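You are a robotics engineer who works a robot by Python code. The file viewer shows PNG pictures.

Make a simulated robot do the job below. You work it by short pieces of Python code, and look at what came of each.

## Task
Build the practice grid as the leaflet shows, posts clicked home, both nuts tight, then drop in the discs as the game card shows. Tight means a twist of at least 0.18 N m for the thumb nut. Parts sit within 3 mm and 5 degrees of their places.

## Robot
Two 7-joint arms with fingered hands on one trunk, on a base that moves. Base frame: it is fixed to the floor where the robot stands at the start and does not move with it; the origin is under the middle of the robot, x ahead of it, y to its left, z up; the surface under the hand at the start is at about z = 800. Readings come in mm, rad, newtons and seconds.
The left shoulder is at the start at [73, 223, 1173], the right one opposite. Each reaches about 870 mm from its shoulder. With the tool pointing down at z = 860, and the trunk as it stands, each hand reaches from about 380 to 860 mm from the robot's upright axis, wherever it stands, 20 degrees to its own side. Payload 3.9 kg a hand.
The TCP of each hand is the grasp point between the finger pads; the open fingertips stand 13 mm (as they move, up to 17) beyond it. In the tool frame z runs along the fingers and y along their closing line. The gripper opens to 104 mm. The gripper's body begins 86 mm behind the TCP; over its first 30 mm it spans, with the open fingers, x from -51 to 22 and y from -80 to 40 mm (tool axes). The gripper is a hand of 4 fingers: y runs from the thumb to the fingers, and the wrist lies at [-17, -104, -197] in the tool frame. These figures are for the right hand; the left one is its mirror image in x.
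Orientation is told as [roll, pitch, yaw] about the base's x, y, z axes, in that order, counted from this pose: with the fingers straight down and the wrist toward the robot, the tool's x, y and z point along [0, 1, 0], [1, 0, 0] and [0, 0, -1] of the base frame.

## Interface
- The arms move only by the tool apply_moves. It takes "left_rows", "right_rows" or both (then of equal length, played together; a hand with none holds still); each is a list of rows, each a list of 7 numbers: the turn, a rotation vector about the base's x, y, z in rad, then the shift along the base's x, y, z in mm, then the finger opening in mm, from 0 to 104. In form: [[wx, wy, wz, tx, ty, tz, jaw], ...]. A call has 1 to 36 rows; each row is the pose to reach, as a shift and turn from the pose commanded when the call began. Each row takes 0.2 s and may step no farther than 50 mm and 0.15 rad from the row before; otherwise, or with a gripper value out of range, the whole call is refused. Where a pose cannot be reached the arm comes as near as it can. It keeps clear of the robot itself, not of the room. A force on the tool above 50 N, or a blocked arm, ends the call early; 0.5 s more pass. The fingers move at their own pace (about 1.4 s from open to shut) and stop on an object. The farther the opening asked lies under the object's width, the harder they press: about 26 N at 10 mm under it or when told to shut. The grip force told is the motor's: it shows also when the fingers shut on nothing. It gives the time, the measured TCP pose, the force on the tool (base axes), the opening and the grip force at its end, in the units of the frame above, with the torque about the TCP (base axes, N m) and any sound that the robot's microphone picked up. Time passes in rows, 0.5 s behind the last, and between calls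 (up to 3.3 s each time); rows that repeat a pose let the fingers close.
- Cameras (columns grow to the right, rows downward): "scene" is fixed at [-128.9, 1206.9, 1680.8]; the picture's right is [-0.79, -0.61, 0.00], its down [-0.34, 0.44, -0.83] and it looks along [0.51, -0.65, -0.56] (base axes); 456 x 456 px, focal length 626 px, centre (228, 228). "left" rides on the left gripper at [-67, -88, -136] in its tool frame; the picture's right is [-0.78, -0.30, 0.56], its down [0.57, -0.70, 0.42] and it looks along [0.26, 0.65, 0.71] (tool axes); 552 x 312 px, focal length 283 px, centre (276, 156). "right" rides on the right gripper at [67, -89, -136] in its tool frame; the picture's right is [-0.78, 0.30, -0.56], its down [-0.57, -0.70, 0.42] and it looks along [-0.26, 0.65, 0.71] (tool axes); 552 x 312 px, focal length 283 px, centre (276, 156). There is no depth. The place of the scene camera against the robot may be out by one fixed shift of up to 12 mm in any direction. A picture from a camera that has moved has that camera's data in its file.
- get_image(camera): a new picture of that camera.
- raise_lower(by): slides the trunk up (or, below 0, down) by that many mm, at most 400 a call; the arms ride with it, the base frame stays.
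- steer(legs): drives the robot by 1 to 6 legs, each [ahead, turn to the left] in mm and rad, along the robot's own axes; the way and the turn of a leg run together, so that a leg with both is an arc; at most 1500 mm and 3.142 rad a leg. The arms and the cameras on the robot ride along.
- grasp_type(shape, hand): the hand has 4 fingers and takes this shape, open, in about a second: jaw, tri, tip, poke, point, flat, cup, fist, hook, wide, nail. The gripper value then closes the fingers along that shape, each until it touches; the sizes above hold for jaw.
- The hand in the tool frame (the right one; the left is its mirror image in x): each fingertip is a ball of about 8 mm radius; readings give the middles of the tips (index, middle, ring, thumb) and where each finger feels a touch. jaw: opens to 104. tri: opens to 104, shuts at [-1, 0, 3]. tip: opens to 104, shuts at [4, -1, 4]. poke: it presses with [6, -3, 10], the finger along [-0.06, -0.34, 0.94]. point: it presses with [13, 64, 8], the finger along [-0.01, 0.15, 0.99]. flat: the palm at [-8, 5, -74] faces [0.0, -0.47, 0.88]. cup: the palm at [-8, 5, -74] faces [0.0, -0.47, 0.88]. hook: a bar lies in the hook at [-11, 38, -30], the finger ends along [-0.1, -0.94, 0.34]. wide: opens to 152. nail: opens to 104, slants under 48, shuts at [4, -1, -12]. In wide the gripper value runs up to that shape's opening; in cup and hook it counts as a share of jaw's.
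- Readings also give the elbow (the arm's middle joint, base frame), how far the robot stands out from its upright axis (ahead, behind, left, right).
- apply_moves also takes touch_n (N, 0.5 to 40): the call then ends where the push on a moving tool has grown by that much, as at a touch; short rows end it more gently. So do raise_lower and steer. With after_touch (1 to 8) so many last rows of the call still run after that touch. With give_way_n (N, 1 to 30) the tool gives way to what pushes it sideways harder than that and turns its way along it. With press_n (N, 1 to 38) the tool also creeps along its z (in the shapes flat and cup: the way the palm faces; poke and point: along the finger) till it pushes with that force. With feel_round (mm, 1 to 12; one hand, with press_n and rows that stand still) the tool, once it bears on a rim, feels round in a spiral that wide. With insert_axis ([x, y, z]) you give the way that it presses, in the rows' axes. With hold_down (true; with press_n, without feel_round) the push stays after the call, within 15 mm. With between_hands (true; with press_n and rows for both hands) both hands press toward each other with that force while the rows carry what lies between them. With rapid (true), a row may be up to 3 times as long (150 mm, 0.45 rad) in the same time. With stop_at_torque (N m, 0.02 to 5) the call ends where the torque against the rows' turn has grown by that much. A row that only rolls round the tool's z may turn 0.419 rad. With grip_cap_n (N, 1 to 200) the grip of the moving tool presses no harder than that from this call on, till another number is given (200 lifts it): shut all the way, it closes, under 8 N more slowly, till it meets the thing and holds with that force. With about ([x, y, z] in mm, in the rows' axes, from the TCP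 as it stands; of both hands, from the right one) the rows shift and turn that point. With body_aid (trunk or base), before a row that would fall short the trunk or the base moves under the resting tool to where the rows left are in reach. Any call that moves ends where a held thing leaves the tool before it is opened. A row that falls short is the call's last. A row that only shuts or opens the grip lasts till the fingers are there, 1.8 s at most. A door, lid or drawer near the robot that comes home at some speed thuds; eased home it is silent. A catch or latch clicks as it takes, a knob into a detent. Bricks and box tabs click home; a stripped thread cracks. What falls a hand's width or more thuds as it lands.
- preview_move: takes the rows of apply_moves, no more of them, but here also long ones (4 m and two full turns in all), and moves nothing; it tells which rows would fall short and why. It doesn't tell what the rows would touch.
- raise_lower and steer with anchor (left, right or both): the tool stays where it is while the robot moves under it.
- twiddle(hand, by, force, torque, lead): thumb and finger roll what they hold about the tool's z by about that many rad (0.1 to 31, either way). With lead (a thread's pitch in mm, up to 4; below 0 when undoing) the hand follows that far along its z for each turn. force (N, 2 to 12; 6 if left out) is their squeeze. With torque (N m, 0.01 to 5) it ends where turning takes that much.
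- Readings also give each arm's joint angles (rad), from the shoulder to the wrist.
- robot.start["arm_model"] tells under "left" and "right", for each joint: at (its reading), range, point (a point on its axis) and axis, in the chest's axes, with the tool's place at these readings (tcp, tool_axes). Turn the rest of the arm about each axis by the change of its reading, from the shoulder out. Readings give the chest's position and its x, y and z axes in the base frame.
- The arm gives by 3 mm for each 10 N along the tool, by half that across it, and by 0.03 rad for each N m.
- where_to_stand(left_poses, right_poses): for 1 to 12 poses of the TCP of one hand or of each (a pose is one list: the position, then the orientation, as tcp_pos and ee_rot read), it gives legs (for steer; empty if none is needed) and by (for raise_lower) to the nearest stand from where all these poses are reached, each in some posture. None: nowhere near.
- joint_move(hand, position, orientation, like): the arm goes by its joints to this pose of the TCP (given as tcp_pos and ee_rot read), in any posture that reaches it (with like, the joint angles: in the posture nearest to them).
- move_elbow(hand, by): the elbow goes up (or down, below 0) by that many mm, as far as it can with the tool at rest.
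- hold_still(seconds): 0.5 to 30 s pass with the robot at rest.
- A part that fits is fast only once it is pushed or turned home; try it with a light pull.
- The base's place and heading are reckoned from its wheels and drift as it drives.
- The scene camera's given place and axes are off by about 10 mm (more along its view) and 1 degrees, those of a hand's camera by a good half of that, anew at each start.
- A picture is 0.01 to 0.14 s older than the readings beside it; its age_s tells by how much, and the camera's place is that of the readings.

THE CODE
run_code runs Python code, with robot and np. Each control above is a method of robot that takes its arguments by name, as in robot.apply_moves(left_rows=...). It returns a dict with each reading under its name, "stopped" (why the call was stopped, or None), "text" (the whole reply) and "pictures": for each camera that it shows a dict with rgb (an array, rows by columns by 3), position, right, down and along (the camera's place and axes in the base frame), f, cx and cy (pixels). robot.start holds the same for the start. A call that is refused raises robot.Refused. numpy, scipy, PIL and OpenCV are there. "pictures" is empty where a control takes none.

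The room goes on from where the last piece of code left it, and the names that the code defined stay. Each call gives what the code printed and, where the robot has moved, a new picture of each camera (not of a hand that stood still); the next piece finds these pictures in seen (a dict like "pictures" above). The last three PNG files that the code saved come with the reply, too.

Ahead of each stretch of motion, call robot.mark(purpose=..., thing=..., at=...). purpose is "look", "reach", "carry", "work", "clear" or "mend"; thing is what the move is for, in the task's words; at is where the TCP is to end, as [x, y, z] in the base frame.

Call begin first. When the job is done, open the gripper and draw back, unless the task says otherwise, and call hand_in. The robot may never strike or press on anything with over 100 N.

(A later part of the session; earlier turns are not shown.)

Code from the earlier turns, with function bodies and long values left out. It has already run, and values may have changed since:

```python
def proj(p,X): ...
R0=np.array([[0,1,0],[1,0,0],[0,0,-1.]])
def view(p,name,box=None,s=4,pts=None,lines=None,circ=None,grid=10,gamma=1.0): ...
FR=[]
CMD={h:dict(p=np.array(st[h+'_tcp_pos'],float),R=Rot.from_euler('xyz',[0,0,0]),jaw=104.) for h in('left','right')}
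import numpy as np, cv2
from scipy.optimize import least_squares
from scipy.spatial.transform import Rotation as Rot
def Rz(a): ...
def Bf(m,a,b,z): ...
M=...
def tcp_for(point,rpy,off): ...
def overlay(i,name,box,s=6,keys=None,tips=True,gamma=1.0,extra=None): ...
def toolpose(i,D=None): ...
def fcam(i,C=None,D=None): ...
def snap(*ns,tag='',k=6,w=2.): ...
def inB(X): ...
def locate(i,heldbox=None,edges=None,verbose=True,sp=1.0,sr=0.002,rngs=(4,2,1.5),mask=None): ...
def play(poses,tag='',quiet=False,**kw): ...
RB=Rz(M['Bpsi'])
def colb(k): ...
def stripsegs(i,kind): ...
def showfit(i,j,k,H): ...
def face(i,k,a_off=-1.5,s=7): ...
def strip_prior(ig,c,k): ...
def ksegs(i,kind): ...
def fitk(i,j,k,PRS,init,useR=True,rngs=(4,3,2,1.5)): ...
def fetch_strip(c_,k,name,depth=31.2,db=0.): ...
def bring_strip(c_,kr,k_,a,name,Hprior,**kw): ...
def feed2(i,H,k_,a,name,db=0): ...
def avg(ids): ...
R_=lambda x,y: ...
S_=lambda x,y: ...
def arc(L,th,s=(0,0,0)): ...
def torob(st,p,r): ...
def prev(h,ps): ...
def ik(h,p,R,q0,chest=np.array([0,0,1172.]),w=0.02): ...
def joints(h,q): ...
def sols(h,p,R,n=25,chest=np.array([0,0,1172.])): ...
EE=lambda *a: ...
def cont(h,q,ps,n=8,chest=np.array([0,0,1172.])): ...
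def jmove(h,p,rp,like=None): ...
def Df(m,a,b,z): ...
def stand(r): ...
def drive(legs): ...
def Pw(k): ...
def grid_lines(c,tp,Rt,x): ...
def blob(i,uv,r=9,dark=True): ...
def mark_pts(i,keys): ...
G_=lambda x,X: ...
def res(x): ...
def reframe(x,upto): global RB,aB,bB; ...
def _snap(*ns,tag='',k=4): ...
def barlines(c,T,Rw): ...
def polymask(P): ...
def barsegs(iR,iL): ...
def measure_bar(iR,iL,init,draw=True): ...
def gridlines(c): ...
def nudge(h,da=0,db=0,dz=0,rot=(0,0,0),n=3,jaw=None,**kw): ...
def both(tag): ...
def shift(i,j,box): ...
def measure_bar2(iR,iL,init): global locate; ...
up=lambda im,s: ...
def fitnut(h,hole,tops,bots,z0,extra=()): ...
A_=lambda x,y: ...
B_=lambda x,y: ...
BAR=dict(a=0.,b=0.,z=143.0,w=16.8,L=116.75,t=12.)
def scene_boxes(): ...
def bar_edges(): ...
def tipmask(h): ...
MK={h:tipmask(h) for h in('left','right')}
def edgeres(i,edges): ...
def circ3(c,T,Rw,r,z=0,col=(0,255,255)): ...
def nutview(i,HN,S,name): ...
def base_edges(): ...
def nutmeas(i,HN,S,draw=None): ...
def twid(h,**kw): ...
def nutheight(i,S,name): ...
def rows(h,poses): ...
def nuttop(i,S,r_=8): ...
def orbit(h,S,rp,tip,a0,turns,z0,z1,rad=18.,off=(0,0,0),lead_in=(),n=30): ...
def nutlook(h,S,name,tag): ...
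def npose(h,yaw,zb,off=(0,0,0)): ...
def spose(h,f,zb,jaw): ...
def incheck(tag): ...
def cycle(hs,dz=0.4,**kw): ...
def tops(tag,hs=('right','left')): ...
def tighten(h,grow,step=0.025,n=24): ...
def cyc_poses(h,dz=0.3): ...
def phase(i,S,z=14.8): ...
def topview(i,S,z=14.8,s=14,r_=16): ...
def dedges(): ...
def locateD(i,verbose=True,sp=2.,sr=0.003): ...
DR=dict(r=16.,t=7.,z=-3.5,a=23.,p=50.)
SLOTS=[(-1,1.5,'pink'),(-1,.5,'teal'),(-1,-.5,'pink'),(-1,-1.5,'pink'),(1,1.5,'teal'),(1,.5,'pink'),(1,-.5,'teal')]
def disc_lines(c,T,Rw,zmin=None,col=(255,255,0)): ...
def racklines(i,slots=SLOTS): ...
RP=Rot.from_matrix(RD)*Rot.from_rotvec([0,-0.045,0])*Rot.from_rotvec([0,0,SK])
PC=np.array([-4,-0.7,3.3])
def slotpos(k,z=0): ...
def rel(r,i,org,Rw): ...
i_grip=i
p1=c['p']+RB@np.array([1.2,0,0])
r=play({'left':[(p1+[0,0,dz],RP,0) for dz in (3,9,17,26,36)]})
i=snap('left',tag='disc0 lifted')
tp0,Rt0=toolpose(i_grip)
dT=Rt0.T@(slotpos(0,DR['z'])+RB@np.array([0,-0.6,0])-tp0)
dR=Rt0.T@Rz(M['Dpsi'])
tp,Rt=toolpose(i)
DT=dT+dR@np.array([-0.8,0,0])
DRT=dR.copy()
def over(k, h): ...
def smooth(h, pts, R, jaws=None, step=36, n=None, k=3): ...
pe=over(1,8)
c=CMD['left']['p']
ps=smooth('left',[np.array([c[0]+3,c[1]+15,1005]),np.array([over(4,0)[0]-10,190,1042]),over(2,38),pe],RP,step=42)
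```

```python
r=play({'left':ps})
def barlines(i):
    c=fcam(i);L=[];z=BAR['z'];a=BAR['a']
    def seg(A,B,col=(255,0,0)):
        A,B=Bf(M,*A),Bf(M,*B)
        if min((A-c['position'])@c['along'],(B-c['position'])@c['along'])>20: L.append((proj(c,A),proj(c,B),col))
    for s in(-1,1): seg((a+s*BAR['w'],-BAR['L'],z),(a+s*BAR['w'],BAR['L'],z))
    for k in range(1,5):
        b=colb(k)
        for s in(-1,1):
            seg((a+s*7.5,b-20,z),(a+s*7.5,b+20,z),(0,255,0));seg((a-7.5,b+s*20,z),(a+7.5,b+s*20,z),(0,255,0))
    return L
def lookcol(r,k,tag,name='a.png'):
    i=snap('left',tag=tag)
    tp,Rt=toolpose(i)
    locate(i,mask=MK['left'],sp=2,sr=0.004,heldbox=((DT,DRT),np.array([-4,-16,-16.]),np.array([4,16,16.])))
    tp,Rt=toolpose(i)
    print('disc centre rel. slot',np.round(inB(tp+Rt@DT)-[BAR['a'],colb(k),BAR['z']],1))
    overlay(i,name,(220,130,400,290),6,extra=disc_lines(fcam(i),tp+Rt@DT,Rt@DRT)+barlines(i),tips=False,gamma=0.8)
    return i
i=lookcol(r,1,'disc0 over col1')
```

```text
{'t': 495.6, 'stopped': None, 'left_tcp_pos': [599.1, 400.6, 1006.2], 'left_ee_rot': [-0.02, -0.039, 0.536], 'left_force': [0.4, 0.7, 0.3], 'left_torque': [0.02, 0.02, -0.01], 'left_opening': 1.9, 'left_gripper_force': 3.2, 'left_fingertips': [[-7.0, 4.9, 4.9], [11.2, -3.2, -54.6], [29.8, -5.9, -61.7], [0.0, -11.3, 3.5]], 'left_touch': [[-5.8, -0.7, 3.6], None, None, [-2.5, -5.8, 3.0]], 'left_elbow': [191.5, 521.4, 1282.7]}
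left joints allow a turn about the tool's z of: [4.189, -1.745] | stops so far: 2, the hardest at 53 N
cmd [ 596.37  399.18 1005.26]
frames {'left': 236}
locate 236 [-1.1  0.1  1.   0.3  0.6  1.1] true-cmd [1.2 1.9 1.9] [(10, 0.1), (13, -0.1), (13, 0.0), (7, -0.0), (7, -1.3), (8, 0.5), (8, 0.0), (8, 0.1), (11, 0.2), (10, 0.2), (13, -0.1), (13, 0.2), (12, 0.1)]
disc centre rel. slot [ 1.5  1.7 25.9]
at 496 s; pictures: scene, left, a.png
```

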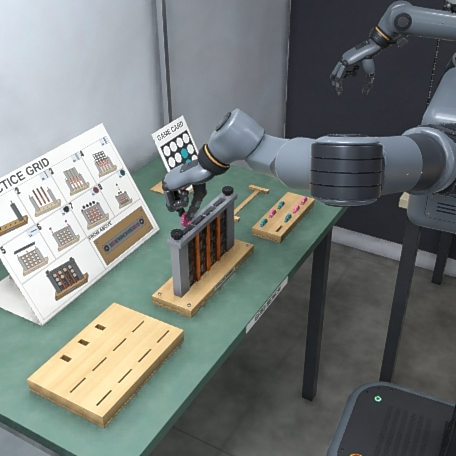

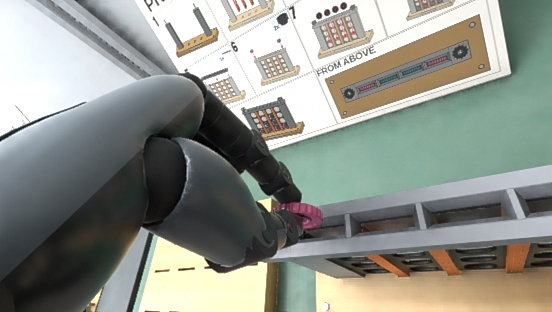

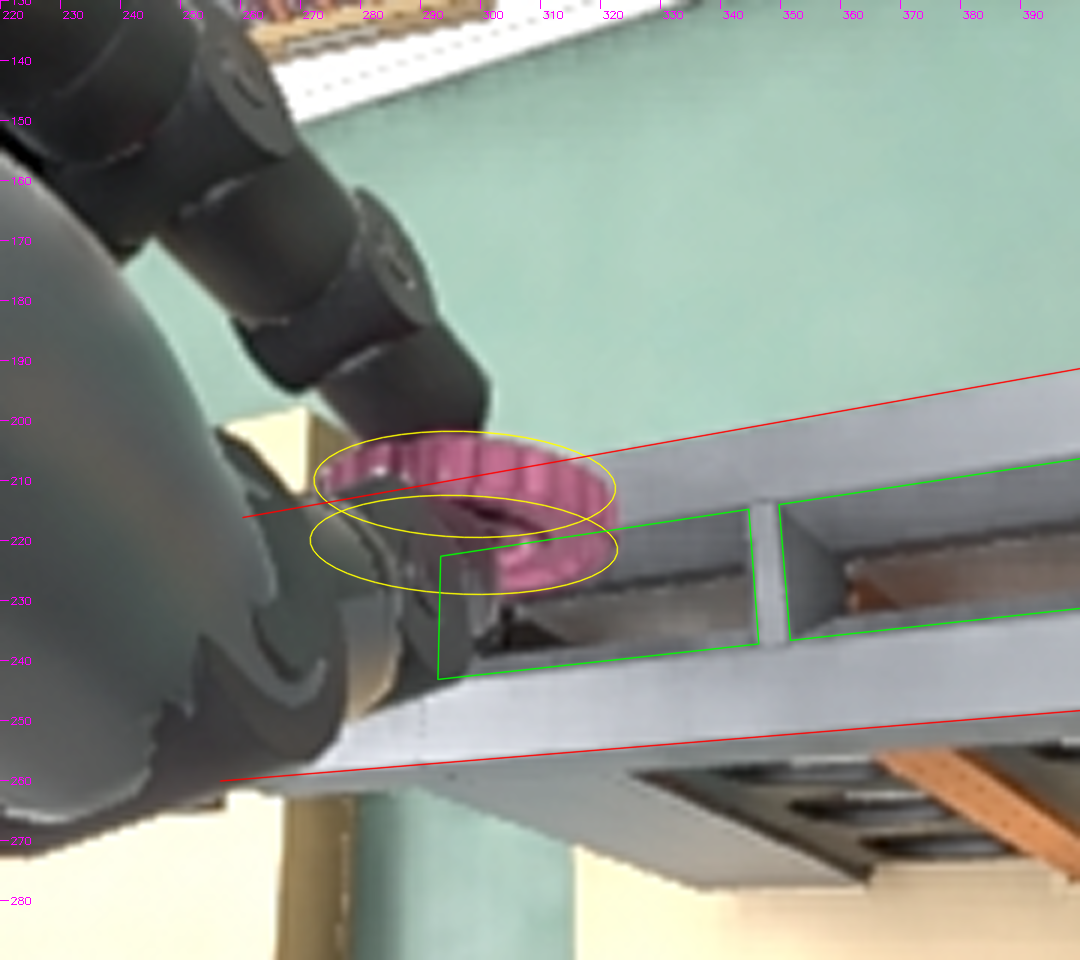

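```python
c=CMD['left'];p1=c['p']+RB@np.array([-1.3,-1.7,0])
r=play({'left':[(p1+[0,0,-dz],RP,0) for dz in (5,10,15,20,24)]},touch_n=2.5)
i=lookcol(r,1,'disc0 in col1')
```

```text
{'t': 497.0, 'stopped': None, 'left_tcp_pos': [597.7, 397.0, 980.6], 'left_ee_rot': [-0.018, -0.037, 0.539], 'left_force': [0.3, 1.3, -0.3], 'left_torque': [0.03, -0.03, -0.02], 'left_opening': 1.9, 'left_gripper_force': 3.1, 'left_fingertips': [[-7.0, 4.9, 4.9], [11.1, -4.0, -52.5], [30.4, -6.3, -59.9], [0.0, -11.3, 3.5]], 'left_touch': [[-5.1, 0.1, 4.5], None, None, [-3.2, -5.9, 3.1]], 'left_elbow': [197.8, 525.0, 1276.7]}
left joints allow a turn about the tool's z of: [0.873, -1.745] | stops so far: 2, the hardest at 53 N
cmd [595.32 397.32 981.26]
frames {'left': 237}
locate 237 [-1.4 -2.1  1.2 -0.2  0.7  0.5] true-cmd [0.3 0.8 0.4] [(12, 0.1), (11, 0.0), (16, 0.0), (7, -0.0), (11, 0.1), (12, 0.1), (12, -0.1), (12, -0.2), (15, 0.1), (14, 0.2), (13, -0.2), (13, 0.2), (13, 0.1)]
disc centre rel. slot [-0.8 -1.   0.4]
at 497 s; pictures: scene, left, a.png
```

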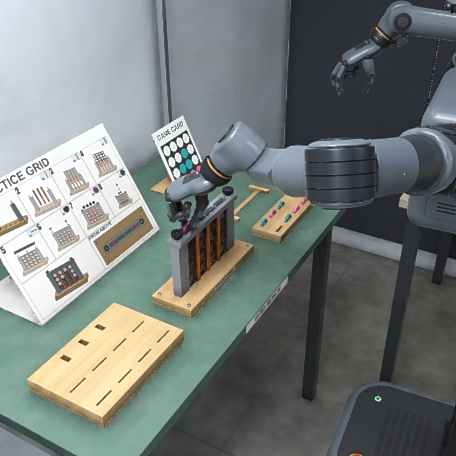

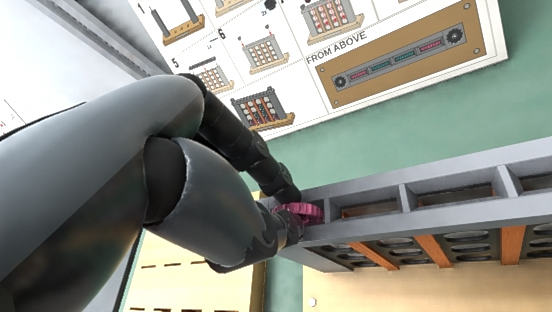

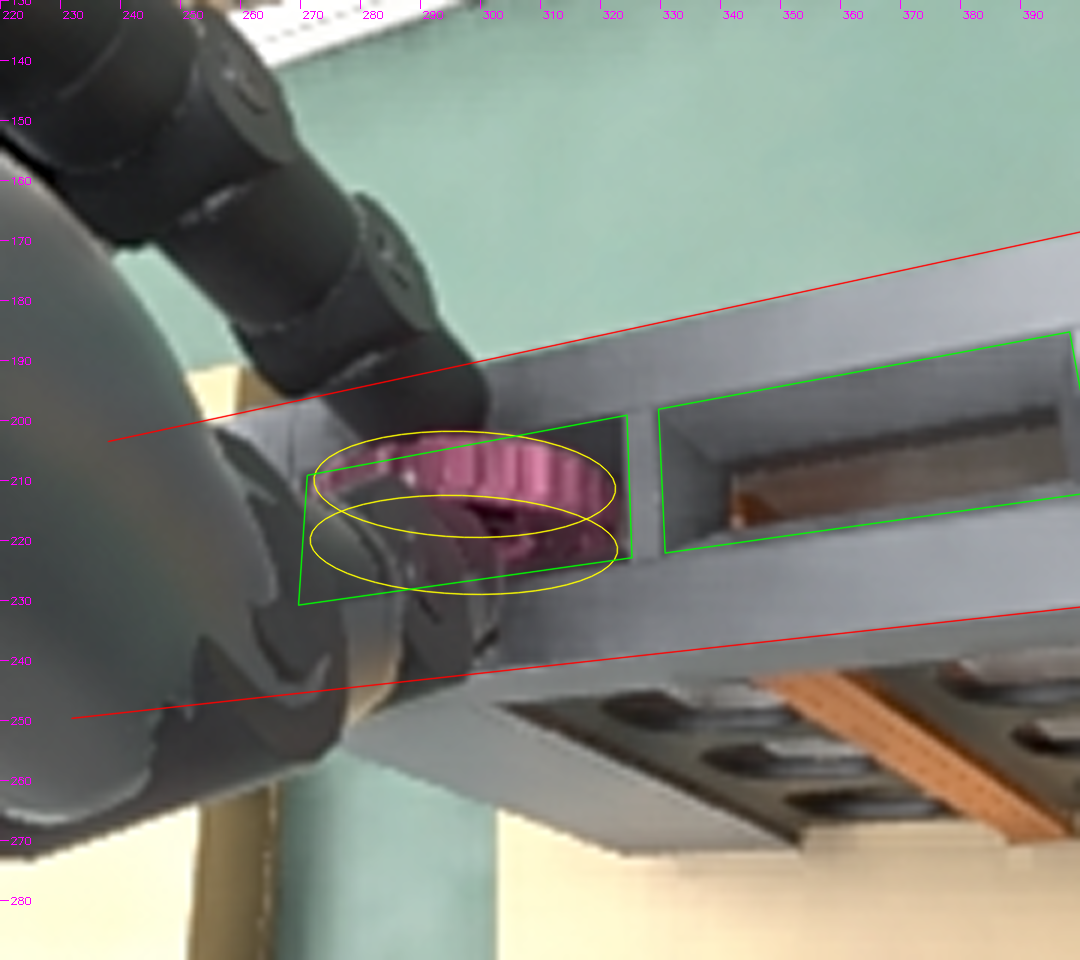

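```python
c=CMD['left']
robot.mark(purpose='clear',thing='first pink disc',at=[float(x) for x in c['p']+[0,0,3]])
r=play({'left':[(c['p'],RP,16),(c['p']+[0,0,3],RP,22)]})
i=snap('left',tag='disc0 dropped');view(FR[i]['p'],'a.png',(220,150,460,300),4,gamma=0.8)
j=snap('scene');view(FR[j]['p'],'b.png',(150,170,270,320),7,gamma=0.7)
```

```text
{'t': 498.6, 'stopped': None, 'left_tcp_pos': [596.0, 395.7, 983.4], 'left_ee_rot': [-0.018, -0.037, 0.539], 'left_force': [0.2, 0.8, 0.0], 'left_torque': [0.0, 0.0, -0.02], 'left_opening': 19.3, 'left_gripper_force': 0.2, 'left_fingertips': [[-8.2, 17.3, 4.9], [11.2, -3.8, -45.5], [29.8, -7.1, -54.3], [0.9, -20.4, 2.6]], 'left_elbow': [195.8, 524.6, 1275.6]}
left joints allow a turn about the tool's z of: [4.189, -1.745] | heard: thud | stops so far: 2, the hardest at 53 N
cmd [595.32 397.32 984.26]
frames {'left': 238}
frames {'scene': 239}
at 499 s; pictures: scene, left, a.png, b.png
```

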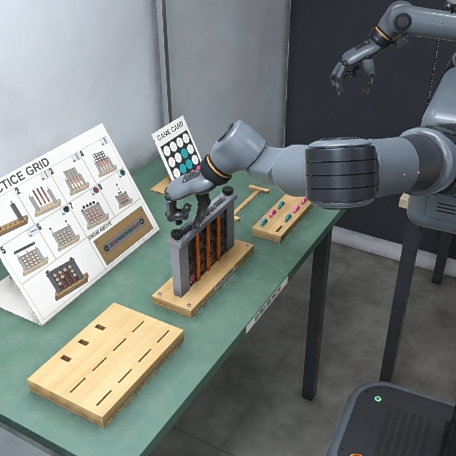

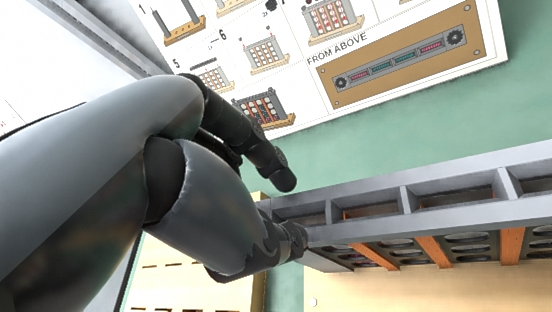

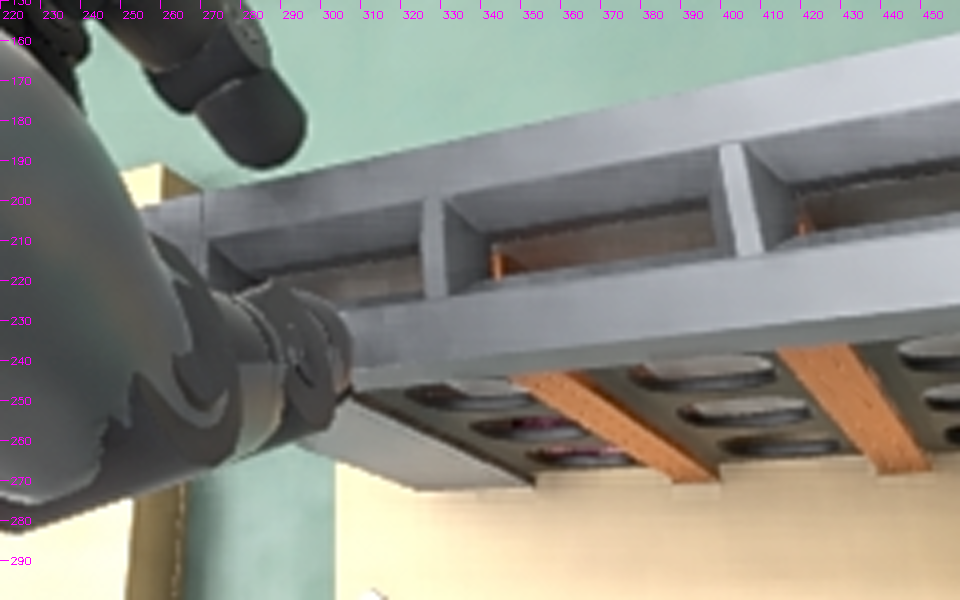

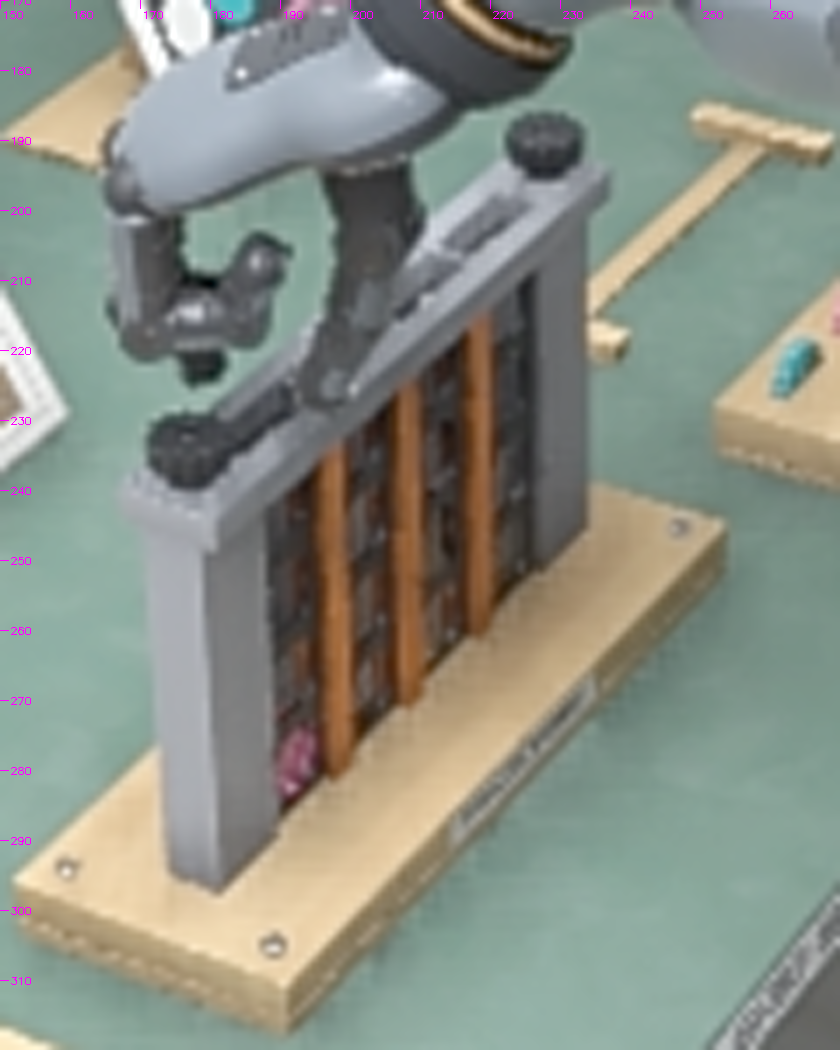

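```python
DG=np.array([-3.3,-3.0,16.4])   # disc centre in the tool frame for a good grip
def discc(k): return slotpos(k,DR['z'])+RB@np.array([0,-0.6,0])
def topick(k,name,err=np.array([1.5,0,0.5])):
    pg=tcp_for(discc(k),RP,DG)-err
    robot.mark(purpose='reach',thing=name,at=[float(x) for x in pg])
    c=CMD['left']['p'];bc=inB(c)[1]
    up=np.array([c[0],c[1],1022.])+RB@np.array([0,-8,0])
    pts=[up,np.array([over(4,0)[0]-5,185,1022.]),pg+[2,25,130],pg+[0,0,45],pg+[0,0,8]]
    ps=smooth('left',pts,RP,jaws=[22]*5,step=44)
    # clearance of the tips over the right nut
    zz=[p[2]-14 for p,_,_ in ps if -135<inB(p)[1]<-72]
    print('rows',len(ps),'tip height over nut zone',np.round(zz))
    assert all(z>990 for z in zz)
    r=play({'left':ps},quiet=True);print(r['stopped'],r['left_force'])
    i=snap('left',tag=name);locateD(i)
    tp,Rt=toolpose(i);d=(discc(k)-(tp+Rt@DG))@RB
    print('to go',np.round(d,1));rel(r,i,slotpos(k,0),Rz(M['Dpsi']))
    overlay(i,'a.png',(200,100,420,300),4,extra=racklines(i,[SLOTS[k]]))
    return i,d
i,d=topick(5,'second pink disc')
```

```text
rows 14 tip height over nut zone [1007. 1004.]
None [0.1, 0.5, 0.1]
frames {'left': 240}
locateD 240 [-0.1 -0.   0.4  1.5  0.7  1.4] [(24, -0.0), (8, -0.0)]
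to go [-0.2 -0.6 -9.2]
tips [[20.2, 3.5, 19.2], [-18.1, -2.9, 19.8]] touch []
at 502 s; pictures: scene, left, a.png
```

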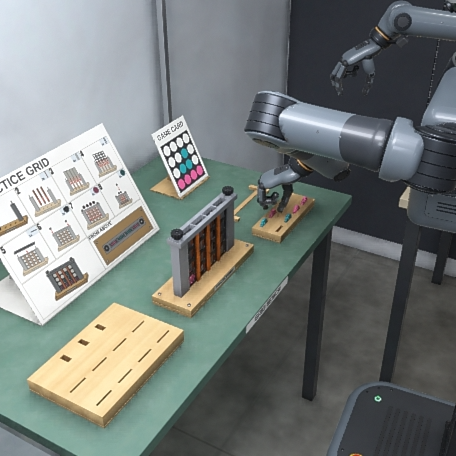

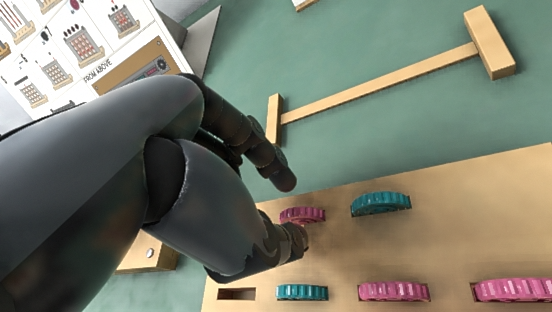

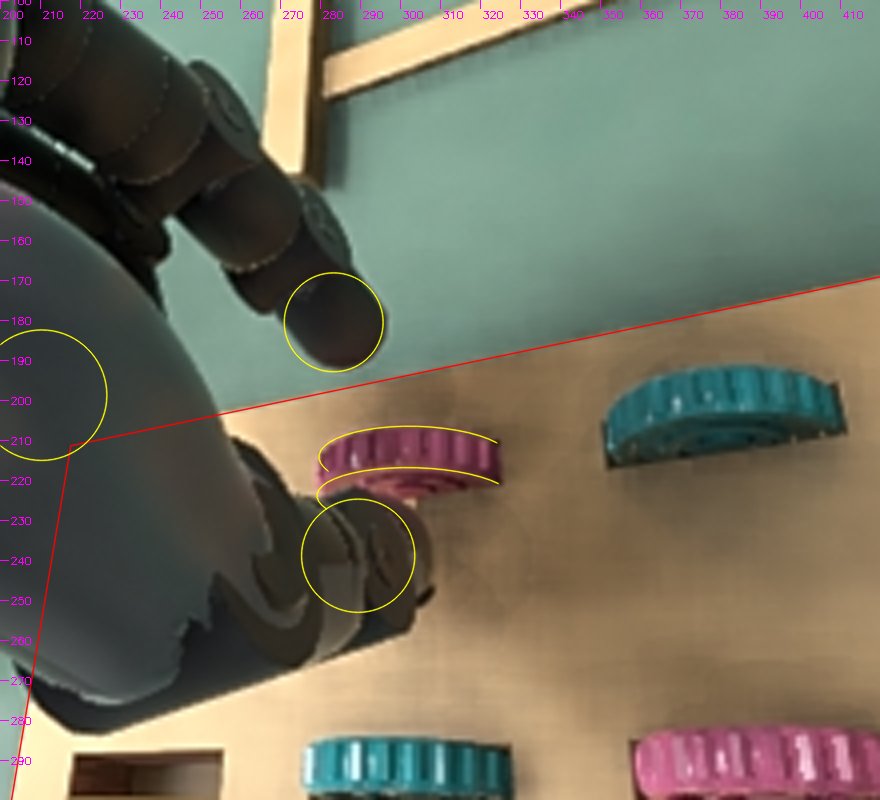

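```python
def pinch(k,d,name):
    c=CMD['left'];p1=c['p']+RB@d
    r=play({'left':[(p1-RB@d*np.array([f*f,f*f,f]),RP,j) for f,j in ((.55,22),(.2,20),(0,18))]},quiet=True,touch_n=2)
    print('descent:',r['stopped'],r['left_force'],r.get('left_touch'))
    i=snap('left',tag=name);locateD(i)
    tp,Rt=toolpose(i);d2=(discc(k)-(tp+Rt@DG))@RB;print('residual',np.round(d2,1))
    p2=CMD['left']['p'].copy()
    if r['stopped'] or any(t is not None for t in r.get('left_touch',[])): p2[2]+=1.8
    elif abs(d2[2])>0.7: p2[2]+=d2[2]*0.8
    if abs(d2[0])>1.0: p2+=RB@np.array([d2[0]*0.8,0,0])
    ps=[(p2,RP,0)] if np.allclose(p2,CMD['left']['p']) else [(p2,RP,14),(p2,RP,0)]
    r=play({'left':ps},quiet=True,grip_cap_n=7)
    print('close:',r['stopped'],r['left_force'],r['left_opening'],r['left_gripper_force'])
    i=snap('left',tag=name);locateD(i);rel(r,i,slotpos(k,0),Rz(M['Dpsi']))
    tp,Rt=toolpose(i);print('disc in tool',np.round(Rt.T@(discc(k)-tp),1))
    overlay(i,'a.png',(230,150,360,260),6,extra=racklines(i,[SLOTS[k]]),tips=False)
    return r,i
r,i=pinch(5,d,'second pink disc')
```

```text
descent: stopped in row 3 (left hand): the force on the tool changed by as much as was asked; the commanded pose now lies on the row's line, as far along as the tool got [-1.0, -0.9, 0.5] [None, None, None, [-3.2, -22.7, 11.9]]
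frames {'left': 241}
locateD 241 [-0.2 -0.   0.4  0.5  0.2  0.4] [(24, 0.0), (12, -0.0)]
residual [ 1.  -0.  -0.7]
close: None [0.7, -0.1, 0.0] 0.7 7.1
frames {'left': 242}
locateD 242 [-0.2 -0.1  0.4  0.7 -0.2 -0. ] [(24, -0.1), (11, 0.0)]
tips [[9.3, -1.0, 12.2], [-10.1, -1.0, 13.0]] touch [[3.0, -1.9, 12.2], [-3.3, -2.1, 11.9]]
disc in tool [-3.1 -1.1 18.6]
at 504 s; pictures: scene, left, a.png
```

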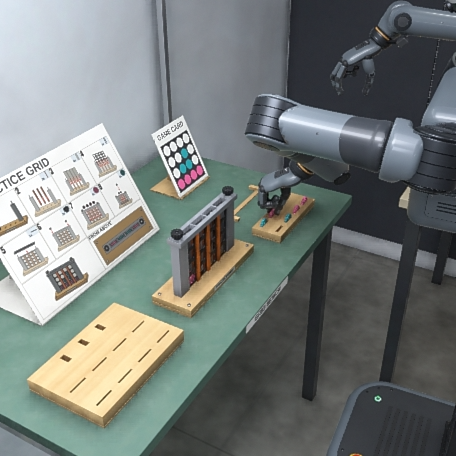

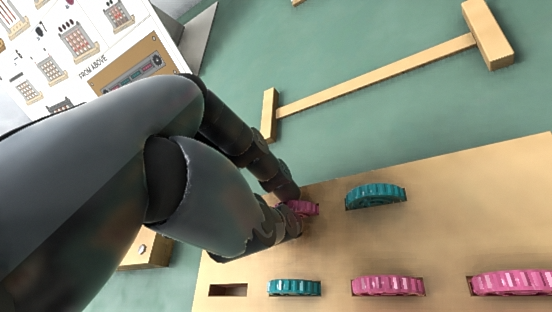

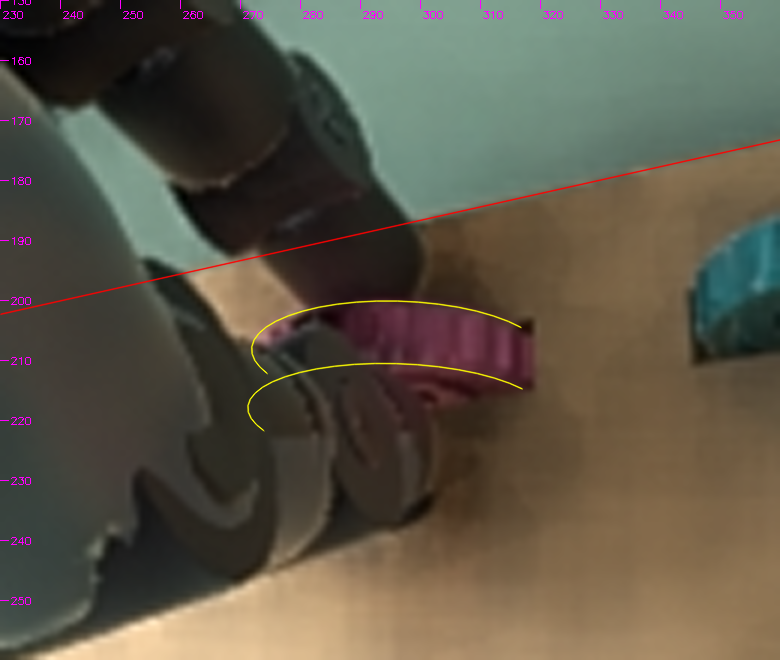

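```python
print(r['left_fingertips'],r['left_touch'])
def lift(k,col,name,ig):
    global DT,DRT
    c=CMD['left']
    robot.mark(purpose='carry',thing=name,at=[float(x) for x in over(col,-15)])
    r=play({'left':[(c['p']+[0,0,dz],RP,0) for dz in (3,9,16,23)]},quiet=True)
    print('lift:',r['stopped'],r['left_force'],r['left_opening'],r['left_gripper_force'],r['left_fingertips'][0],r['left_fingertips'][3],r.get('left_touch'))
    i=snap('left',tag=name);locateD(i)
    tp0,Rt0=toolpose(ig);DT=Rt0.T@(discc(k)-tp0);DRT=Rt0.T@Rz(M['Dpsi'])
    tp,Rt=toolpose(i)
    overlay(i,'a.png',(230,150,360,260),7,extra=disc_lines(fcam(i),tp+Rt@DT,Rt@DRT),tips=False,gamma=0.75)
    rel(r,i,tp+Rt@DT,Rt@DRT)
    return r,i
r,i=lift(5,2,'second pink disc',i)
```

```text
[[-7.3, 7.9, 4.4], [11.2, -3.8, -45.5], [29.8, -7.1, -54.3], [0.2, -10.0, 2.8]] [[-5.7, 1.7, 4.2], None, None, [-3.4, -4.2, 4.2]]
lift: None [0.0, -0.2, -0.4] 0.8 7.4 [-6.8, 7.3, 4.4] [1.2, -8.8, 2.5] [[-5.0, 3.5, 4.5], None, None, [-2.3, -3.3, 3.0]]
frames {'left': 243}
locateD 243 [-0.4 -0.1  0.5 -0.1 -0.7 -0.8] [(26, -0.0), (9, 0.0)]
tips [[8.6, -0.1, 14.6], [-9.4, 1.0, 15.7]] touch [[4.4, 0.0, 14.3], [-3.0, -0.1, 15.5]]
at 505 s; pictures: scene, left, a.png
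```

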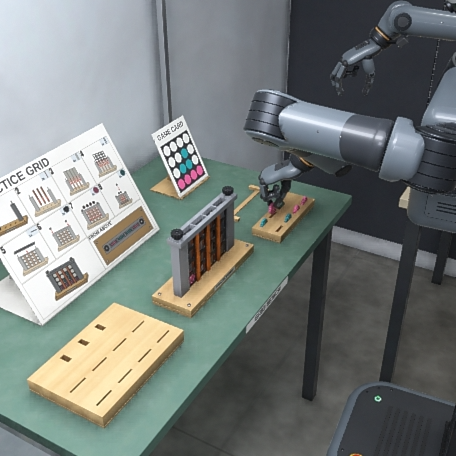

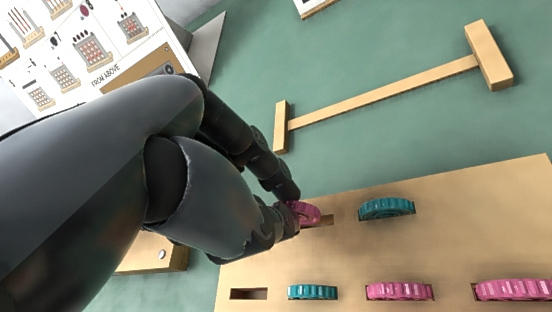

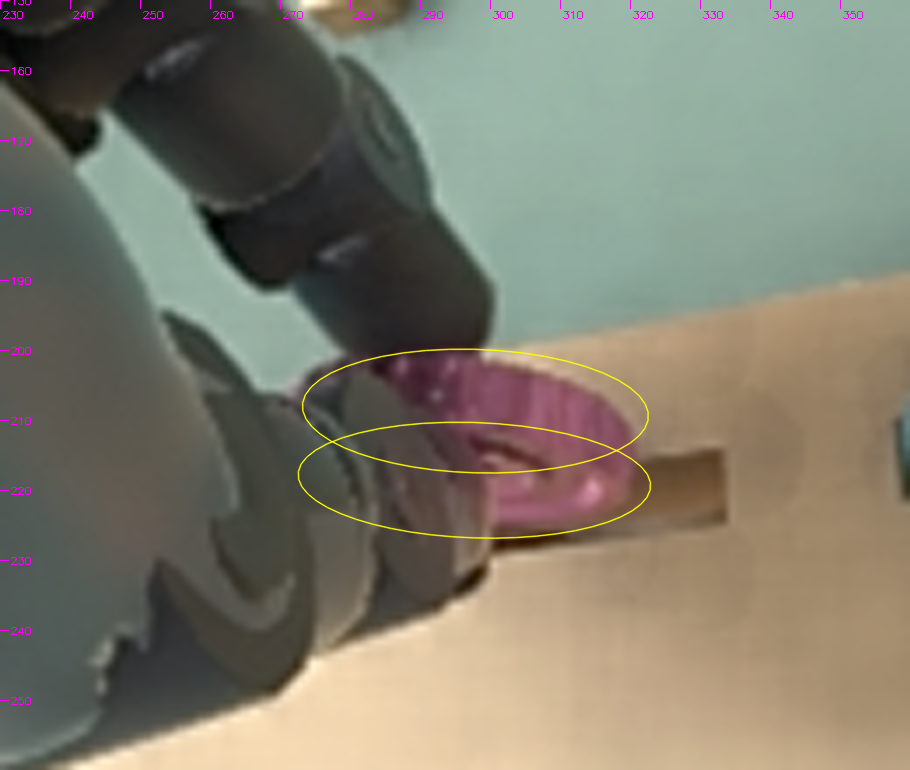

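```python
from scipy.spatial import ConvexHull
from scipy.ndimage import map_coordinates
def fitdisc(i,r,colr,DT0,DR0,name='a.png',extra=()):
    img=FR[i]['p']['rgb'].astype(float);c=fcam(i);tp,Rt=toolpose(i)
    s=img.sum(2)+30
    F=((img[...,0]+img[...,2]-2*img[...,1])/s) if colr=='pink' else ((img[...,2]-img[...,0])/s)
    th=np.linspace(0,2*np.pi,72,endpoint=False)
    tips=np.array(r['left_fingertips']);tu=proj(c,tp+Rt@tips[3])
    to=[np.array(t) for t in r.get('left_touch',[]) if t is not None];mid=np.mean(to,0)
    def pose(x): return DT0+DR0@x[:3],DR0@Rot.from_rotvec([0,x[3],x[4]]).as_matrix()
    def hull(x):
        T,R=pose(x);X=np.concatenate([T+(R@np.stack([sg*DR['t']/2+0*th,DR['r']*np.cos(th),DR['r']*np.sin(th)])).T for sg in(-1,1)])
        uv=proj(c,tp+X@Rt.T);return uv[ConvexHull(uv).vertices]
    def sd(H,P):
        A=H;B=np.roll(H,-1,0);D=B-A;N=np.c_[D[:,1],-D[:,0]];N/=np.linalg.norm(N,axis=1)[:,None]
        return ((P[:,None,:]-A[None])*N[None]).sum(2).max(1)
    x=np.zeros(5)
    for rng in (5,3,2):
        H=hull(x);cen=H.mean(0);E=[]
        Hc=np.r_[H,H[:1]];S=np.r_[0,np.cumsum(np.linalg.norm(np.diff(Hc,axis=0),axis=1))]
        for s_ in np.arange(0,S[-1],2.):
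            P=lambda u:np.array([np.interp(u%S[-1],S,Hc[:,d]) for d in(0,1)])
            p=P(s_);t=P(s_+1)-P(s_-1);n=np.array([t[1],-t[0]]);n/=np.linalg.norm(n)
            d=p-tu
            if np.linalg.norm(d-[-3,-3])<21 or (d[0]<14 and d[1]>-12): continue
            us=np.arange(-rng,rng+.01,.25);Q=p+us[:,None]*n;v=map_coordinates(F,[Q[:,1]-.5,Q[:,0]-.5],order=1)
            g=v[:-4]-v[4:];k=np.argmax(g)
            if g[k]>0.035 and 0<k<len(g)-1: E.append(Q[k+2])
        E=np.array(E)
        def res(x):
            T,R=pose(x);m=R.T@(mid-T)
            return np.r_[sd(hull(x),E)/0.5,m[0]/0.7,(m[2]-(DR0.T@(mid-DT0))[2])/1.0,x[1]/3,x[3]/0.2,x[4]/0.2]
        x=least_squares(res,x,loss='soft_l1',diff_step=None,x_scale=[1,1,1,.05,.05]).x
    T,R=pose(x);e=Rot.from_matrix(RB.T@RP.as_matrix()@R0@R).as_rotvec()
    print('disc fit: shift',np.round(x[:3],1),'tilt,yaw vs grid with RP (deg)',np.round(np.degrees(e[1:]),1),len(E),'rms',np.round(np.sqrt(np.mean(sd(hull(x),E)**2)),2))
    view(FR[i]['p'],name,(230,150,370,270),7,pts=E,lines=disc_lines(c,tp+Rt@T,Rt@R)+list(extra),gamma=0.75)
    return T,R
T1,R1=fitdisc(i,r,'pink',DT,DRT)
_=fitdisc(236,FR[236]['r'],'pink',dT,dR,'b.png')
```

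```text
disc fit: shift [1.2 2.6 0.3] tilt,yaw vs grid with RP (deg) [ 0.5 -8.5] 28 rms 0.63
disc fit: shift [-0.8  0.   0.3] tilt,yaw vs grid with RP (deg) [ 3.5 -7.2] 33 rms 0.55
at 505 s; pictures: a.png, b.png
```

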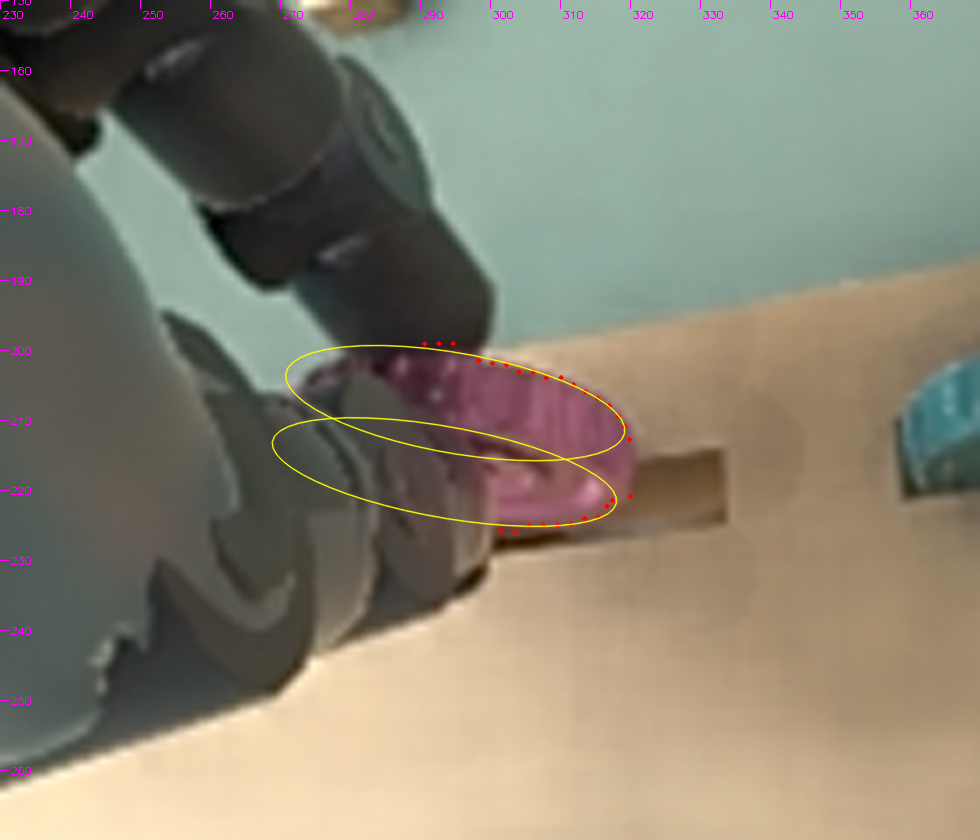

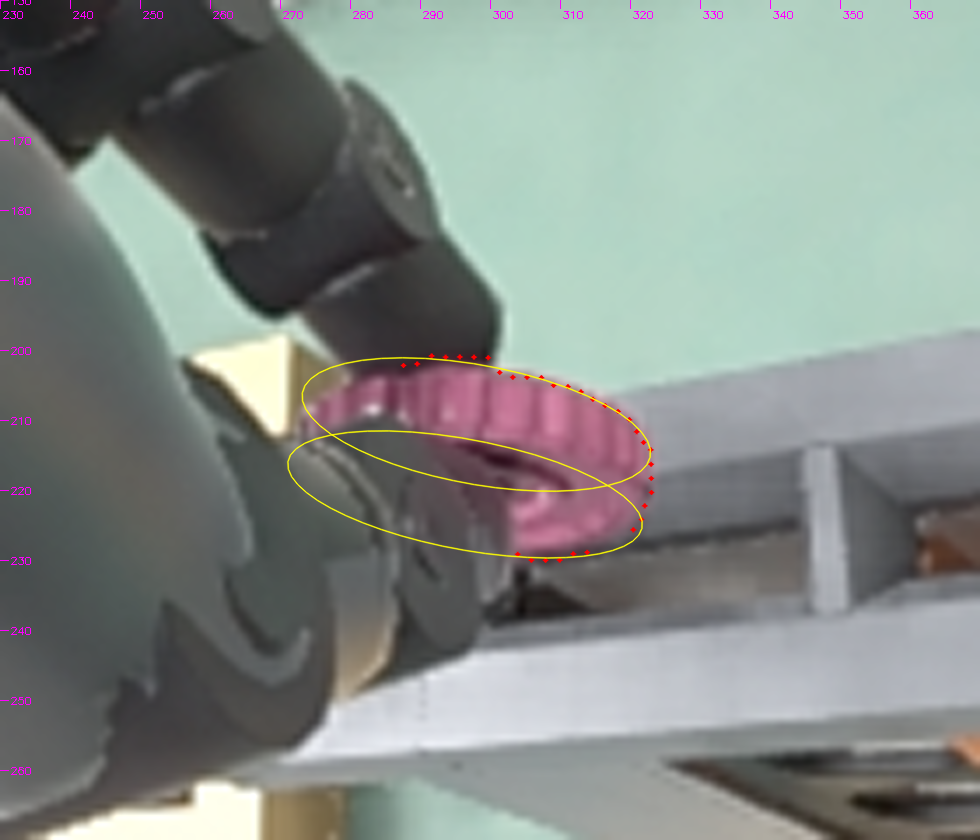

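```python
def carry(col,name,yaw,shift,err=np.array([0.8,1.0,1.0])):
    global DT,DRT,RC
    DT=DT+DRT@np.array(shift,float);DRT=DRT@Rz(yaw)
    RC=Rot.from_rotvec([0,0,-yaw])*RP
    pe=tcp_for(Bf(M,BAR['a'],colb(col),BAR['z']+8+16),RC,DT)-err
    c=CMD['left']['p'];zt=1034
    pts=[np.array([c[0]+2,c[1]+12,1000]),np.array([pe[0]*.5+c[0]*.5+5,165,zt+4]),np.array([pe[0]+2,pe[1]-(25 if col<4 else 8),zt]),pe]
    ps=smooth('left',pts,RP,step=42);n=len(ps)
    ps=[(p,Rot.from_rotvec([0,0,-yaw*min(1,(q+1)/(n-3))])*RP,0) for q,(p,_,_) in enumerate(ps)]
    B=np.array([inB(p+R.as_matrix()@R0@DT)-[0,0,BAR['z']] for p,R,_ in ps])
    Bi=np.concatenate([a+np.linspace(0,1,10)[:,None]*(b-a) for a,b in zip(B[:-1],B[1:])])
    # clearance of the disc from the right nut (b -116..-90, top 15)
    dn=np.hypot(np.maximum(0,np.abs(Bi[:,1]+103)-13),np.maximum(0,Bi[:,2]-15))-16
    print('rows',n,'least clearance to nut',round(dn.min(),1));assert dn.min()>7
    r=play({'left':ps},quiet=True);print('carry:',r['stopped'],r['left_force'],r['left_opening'],r['left_gripper_force'],r.get('left_touch'))
    i=lookcol(r,col,name)
    return r,i
r,i=carry(2,'second pink disc',-0.09,(1.0,1.6,0))
```

```text
rows 14 least clearance to nut 21.2
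carry: None [-0.7, 1.0, 0.3] 1.4 7.0 [[-4.9, 2.7, 3.7], None, None, [-2.4, -2.9, 3.0]]
frames {'left': 244}
locate 244 [-3.7  0.5 -0.4  0.4  0.1  1.9] true-cmd [ 0.1 -0.3  3.2] [(9, 0.2), (21, 0.0), (2, -0.0), (8, -0.1), (6, -0.1), (6, -0.3), (15, 0.2), (8, 0.2), (7, 0.4), (10, 0.1), (10, -0.0), (12, 0.0), (12, 0.1), (9, -0.1), (14, 0.0), (14, -0.0)]
disc centre rel. slot [-0.9 -1.3 26.2]
at 509 s; pictures: scene, left, a.png
```

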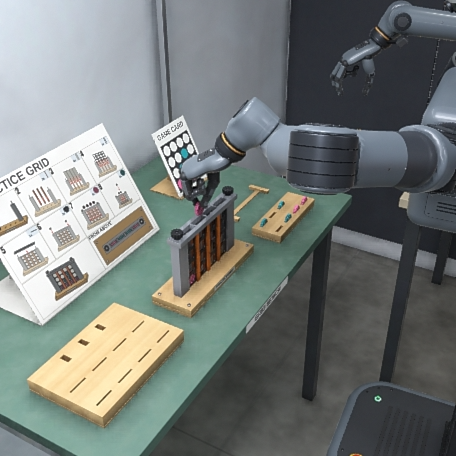

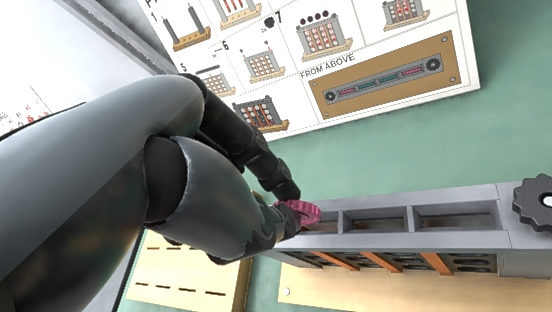

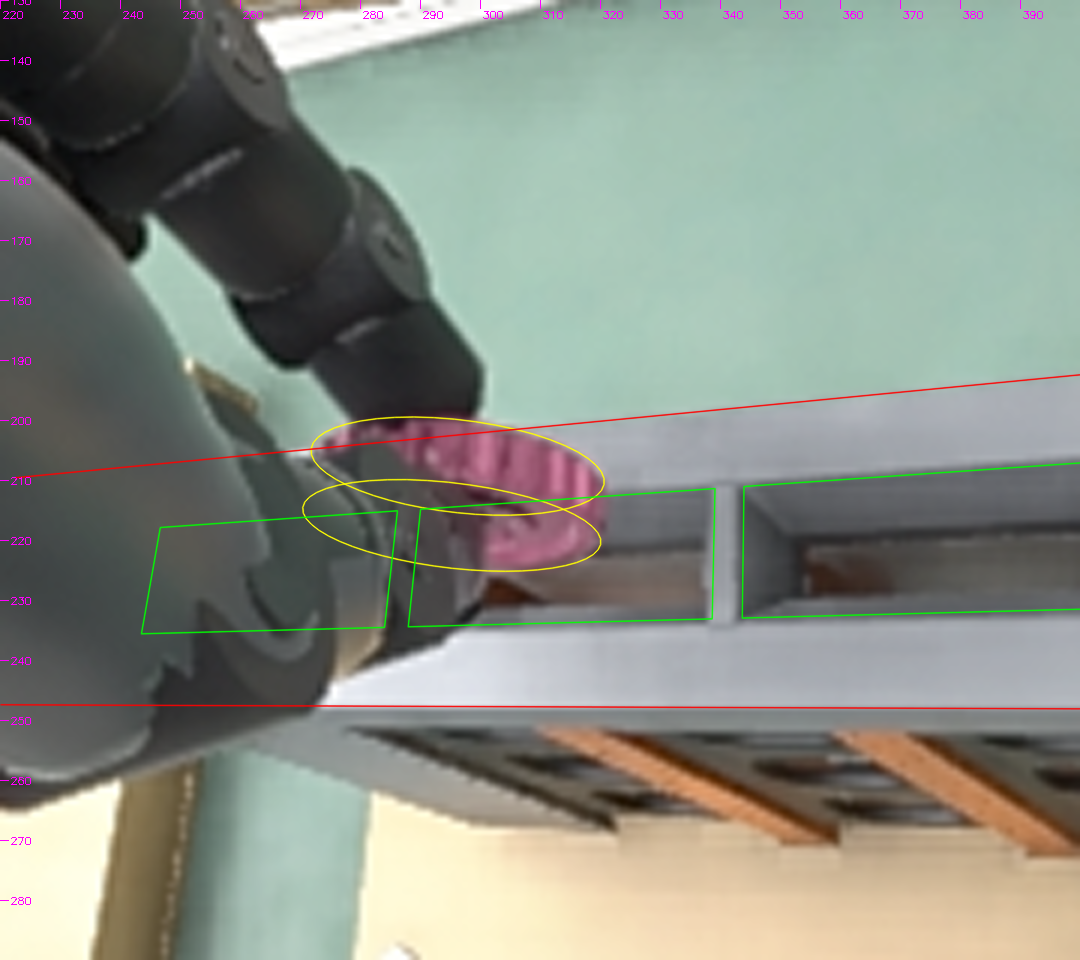

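```python
def insert(col,name,i,zc=2.0):
    tp,Rt=toolpose(i);e=inB(tp+Rt@DT)-[BAR['a'],colb(col),BAR['z']]
    c=CMD['left'];p1=c['p']+RB@np.array([-e[0]*0.8,-e[1]*0.8,0]);D=e[2]-zc
    r=play({'left':[(p1+[0,0,-D*f],c['R'],0) for f in (.2,.41,.62,.83,1)]},touch_n=2.5,quiet=True)
    print('insert:',r['stopped'],r['left_force'],r['left_opening'],r['left_gripper_force'])
    i=lookcol(r,col,name)
    tp,Rt=toolpose(i);e=inB(tp+Rt@DT)-[BAR['a'],colb(col),BAR['z']]
    if r['stopped'] or abs(e[0])>2.2 or abs(e[1])>3.5 or e[2]>5: print('NOT released');return r,i
    return release(name)
def release(name):
    c=CMD['left']
    robot.mark(purpose='clear',thing=name,at=[float(x) for x in c['p']+[0,0,3]])
    r=play({'left':[(c['p'],c['R'],16),(c['p']+[0,0,3],c['R'],22)]},quiet=True)
    print('release:',r['stopped'],[l for l in r['text'].split('\n') if 'heard' in l])
    i=snap('left',tag=name+' dropped')
    j=snap('scene');view(FR[j]['p'],'b.png',(150,170,270,320),6,gamma=0.7)
    return r,i
r,i=insert(2,'second pink disc',i)
```

```text
insert: None [0.7, -0.5, -0.4] 1.4 6.9
frames {'left': 245}
locate 245 [-3.  -0.  -0.4 -0.2  0.6  0.6] true-cmd [0.3 1.1 0. ] [(8, 0.1), (13, -0.1), (5, 0.0), (6, -0.0), (8, -0.3), (13, 0.1), (11, 0.2), (10, 0.3), (14, 0.0), (13, -0.1), (14, 0.1), (15, 0.1), (12, -0.1), (11, 0.2), (13, -0.1)]
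disc centre rel. slot [ 0.2  1.1 -1.2]
release: None ['heard: thud']
frames {'left': 246}
frames {'scene': 247}
at 512 s; pictures: scene, left, a.png, b.png
```

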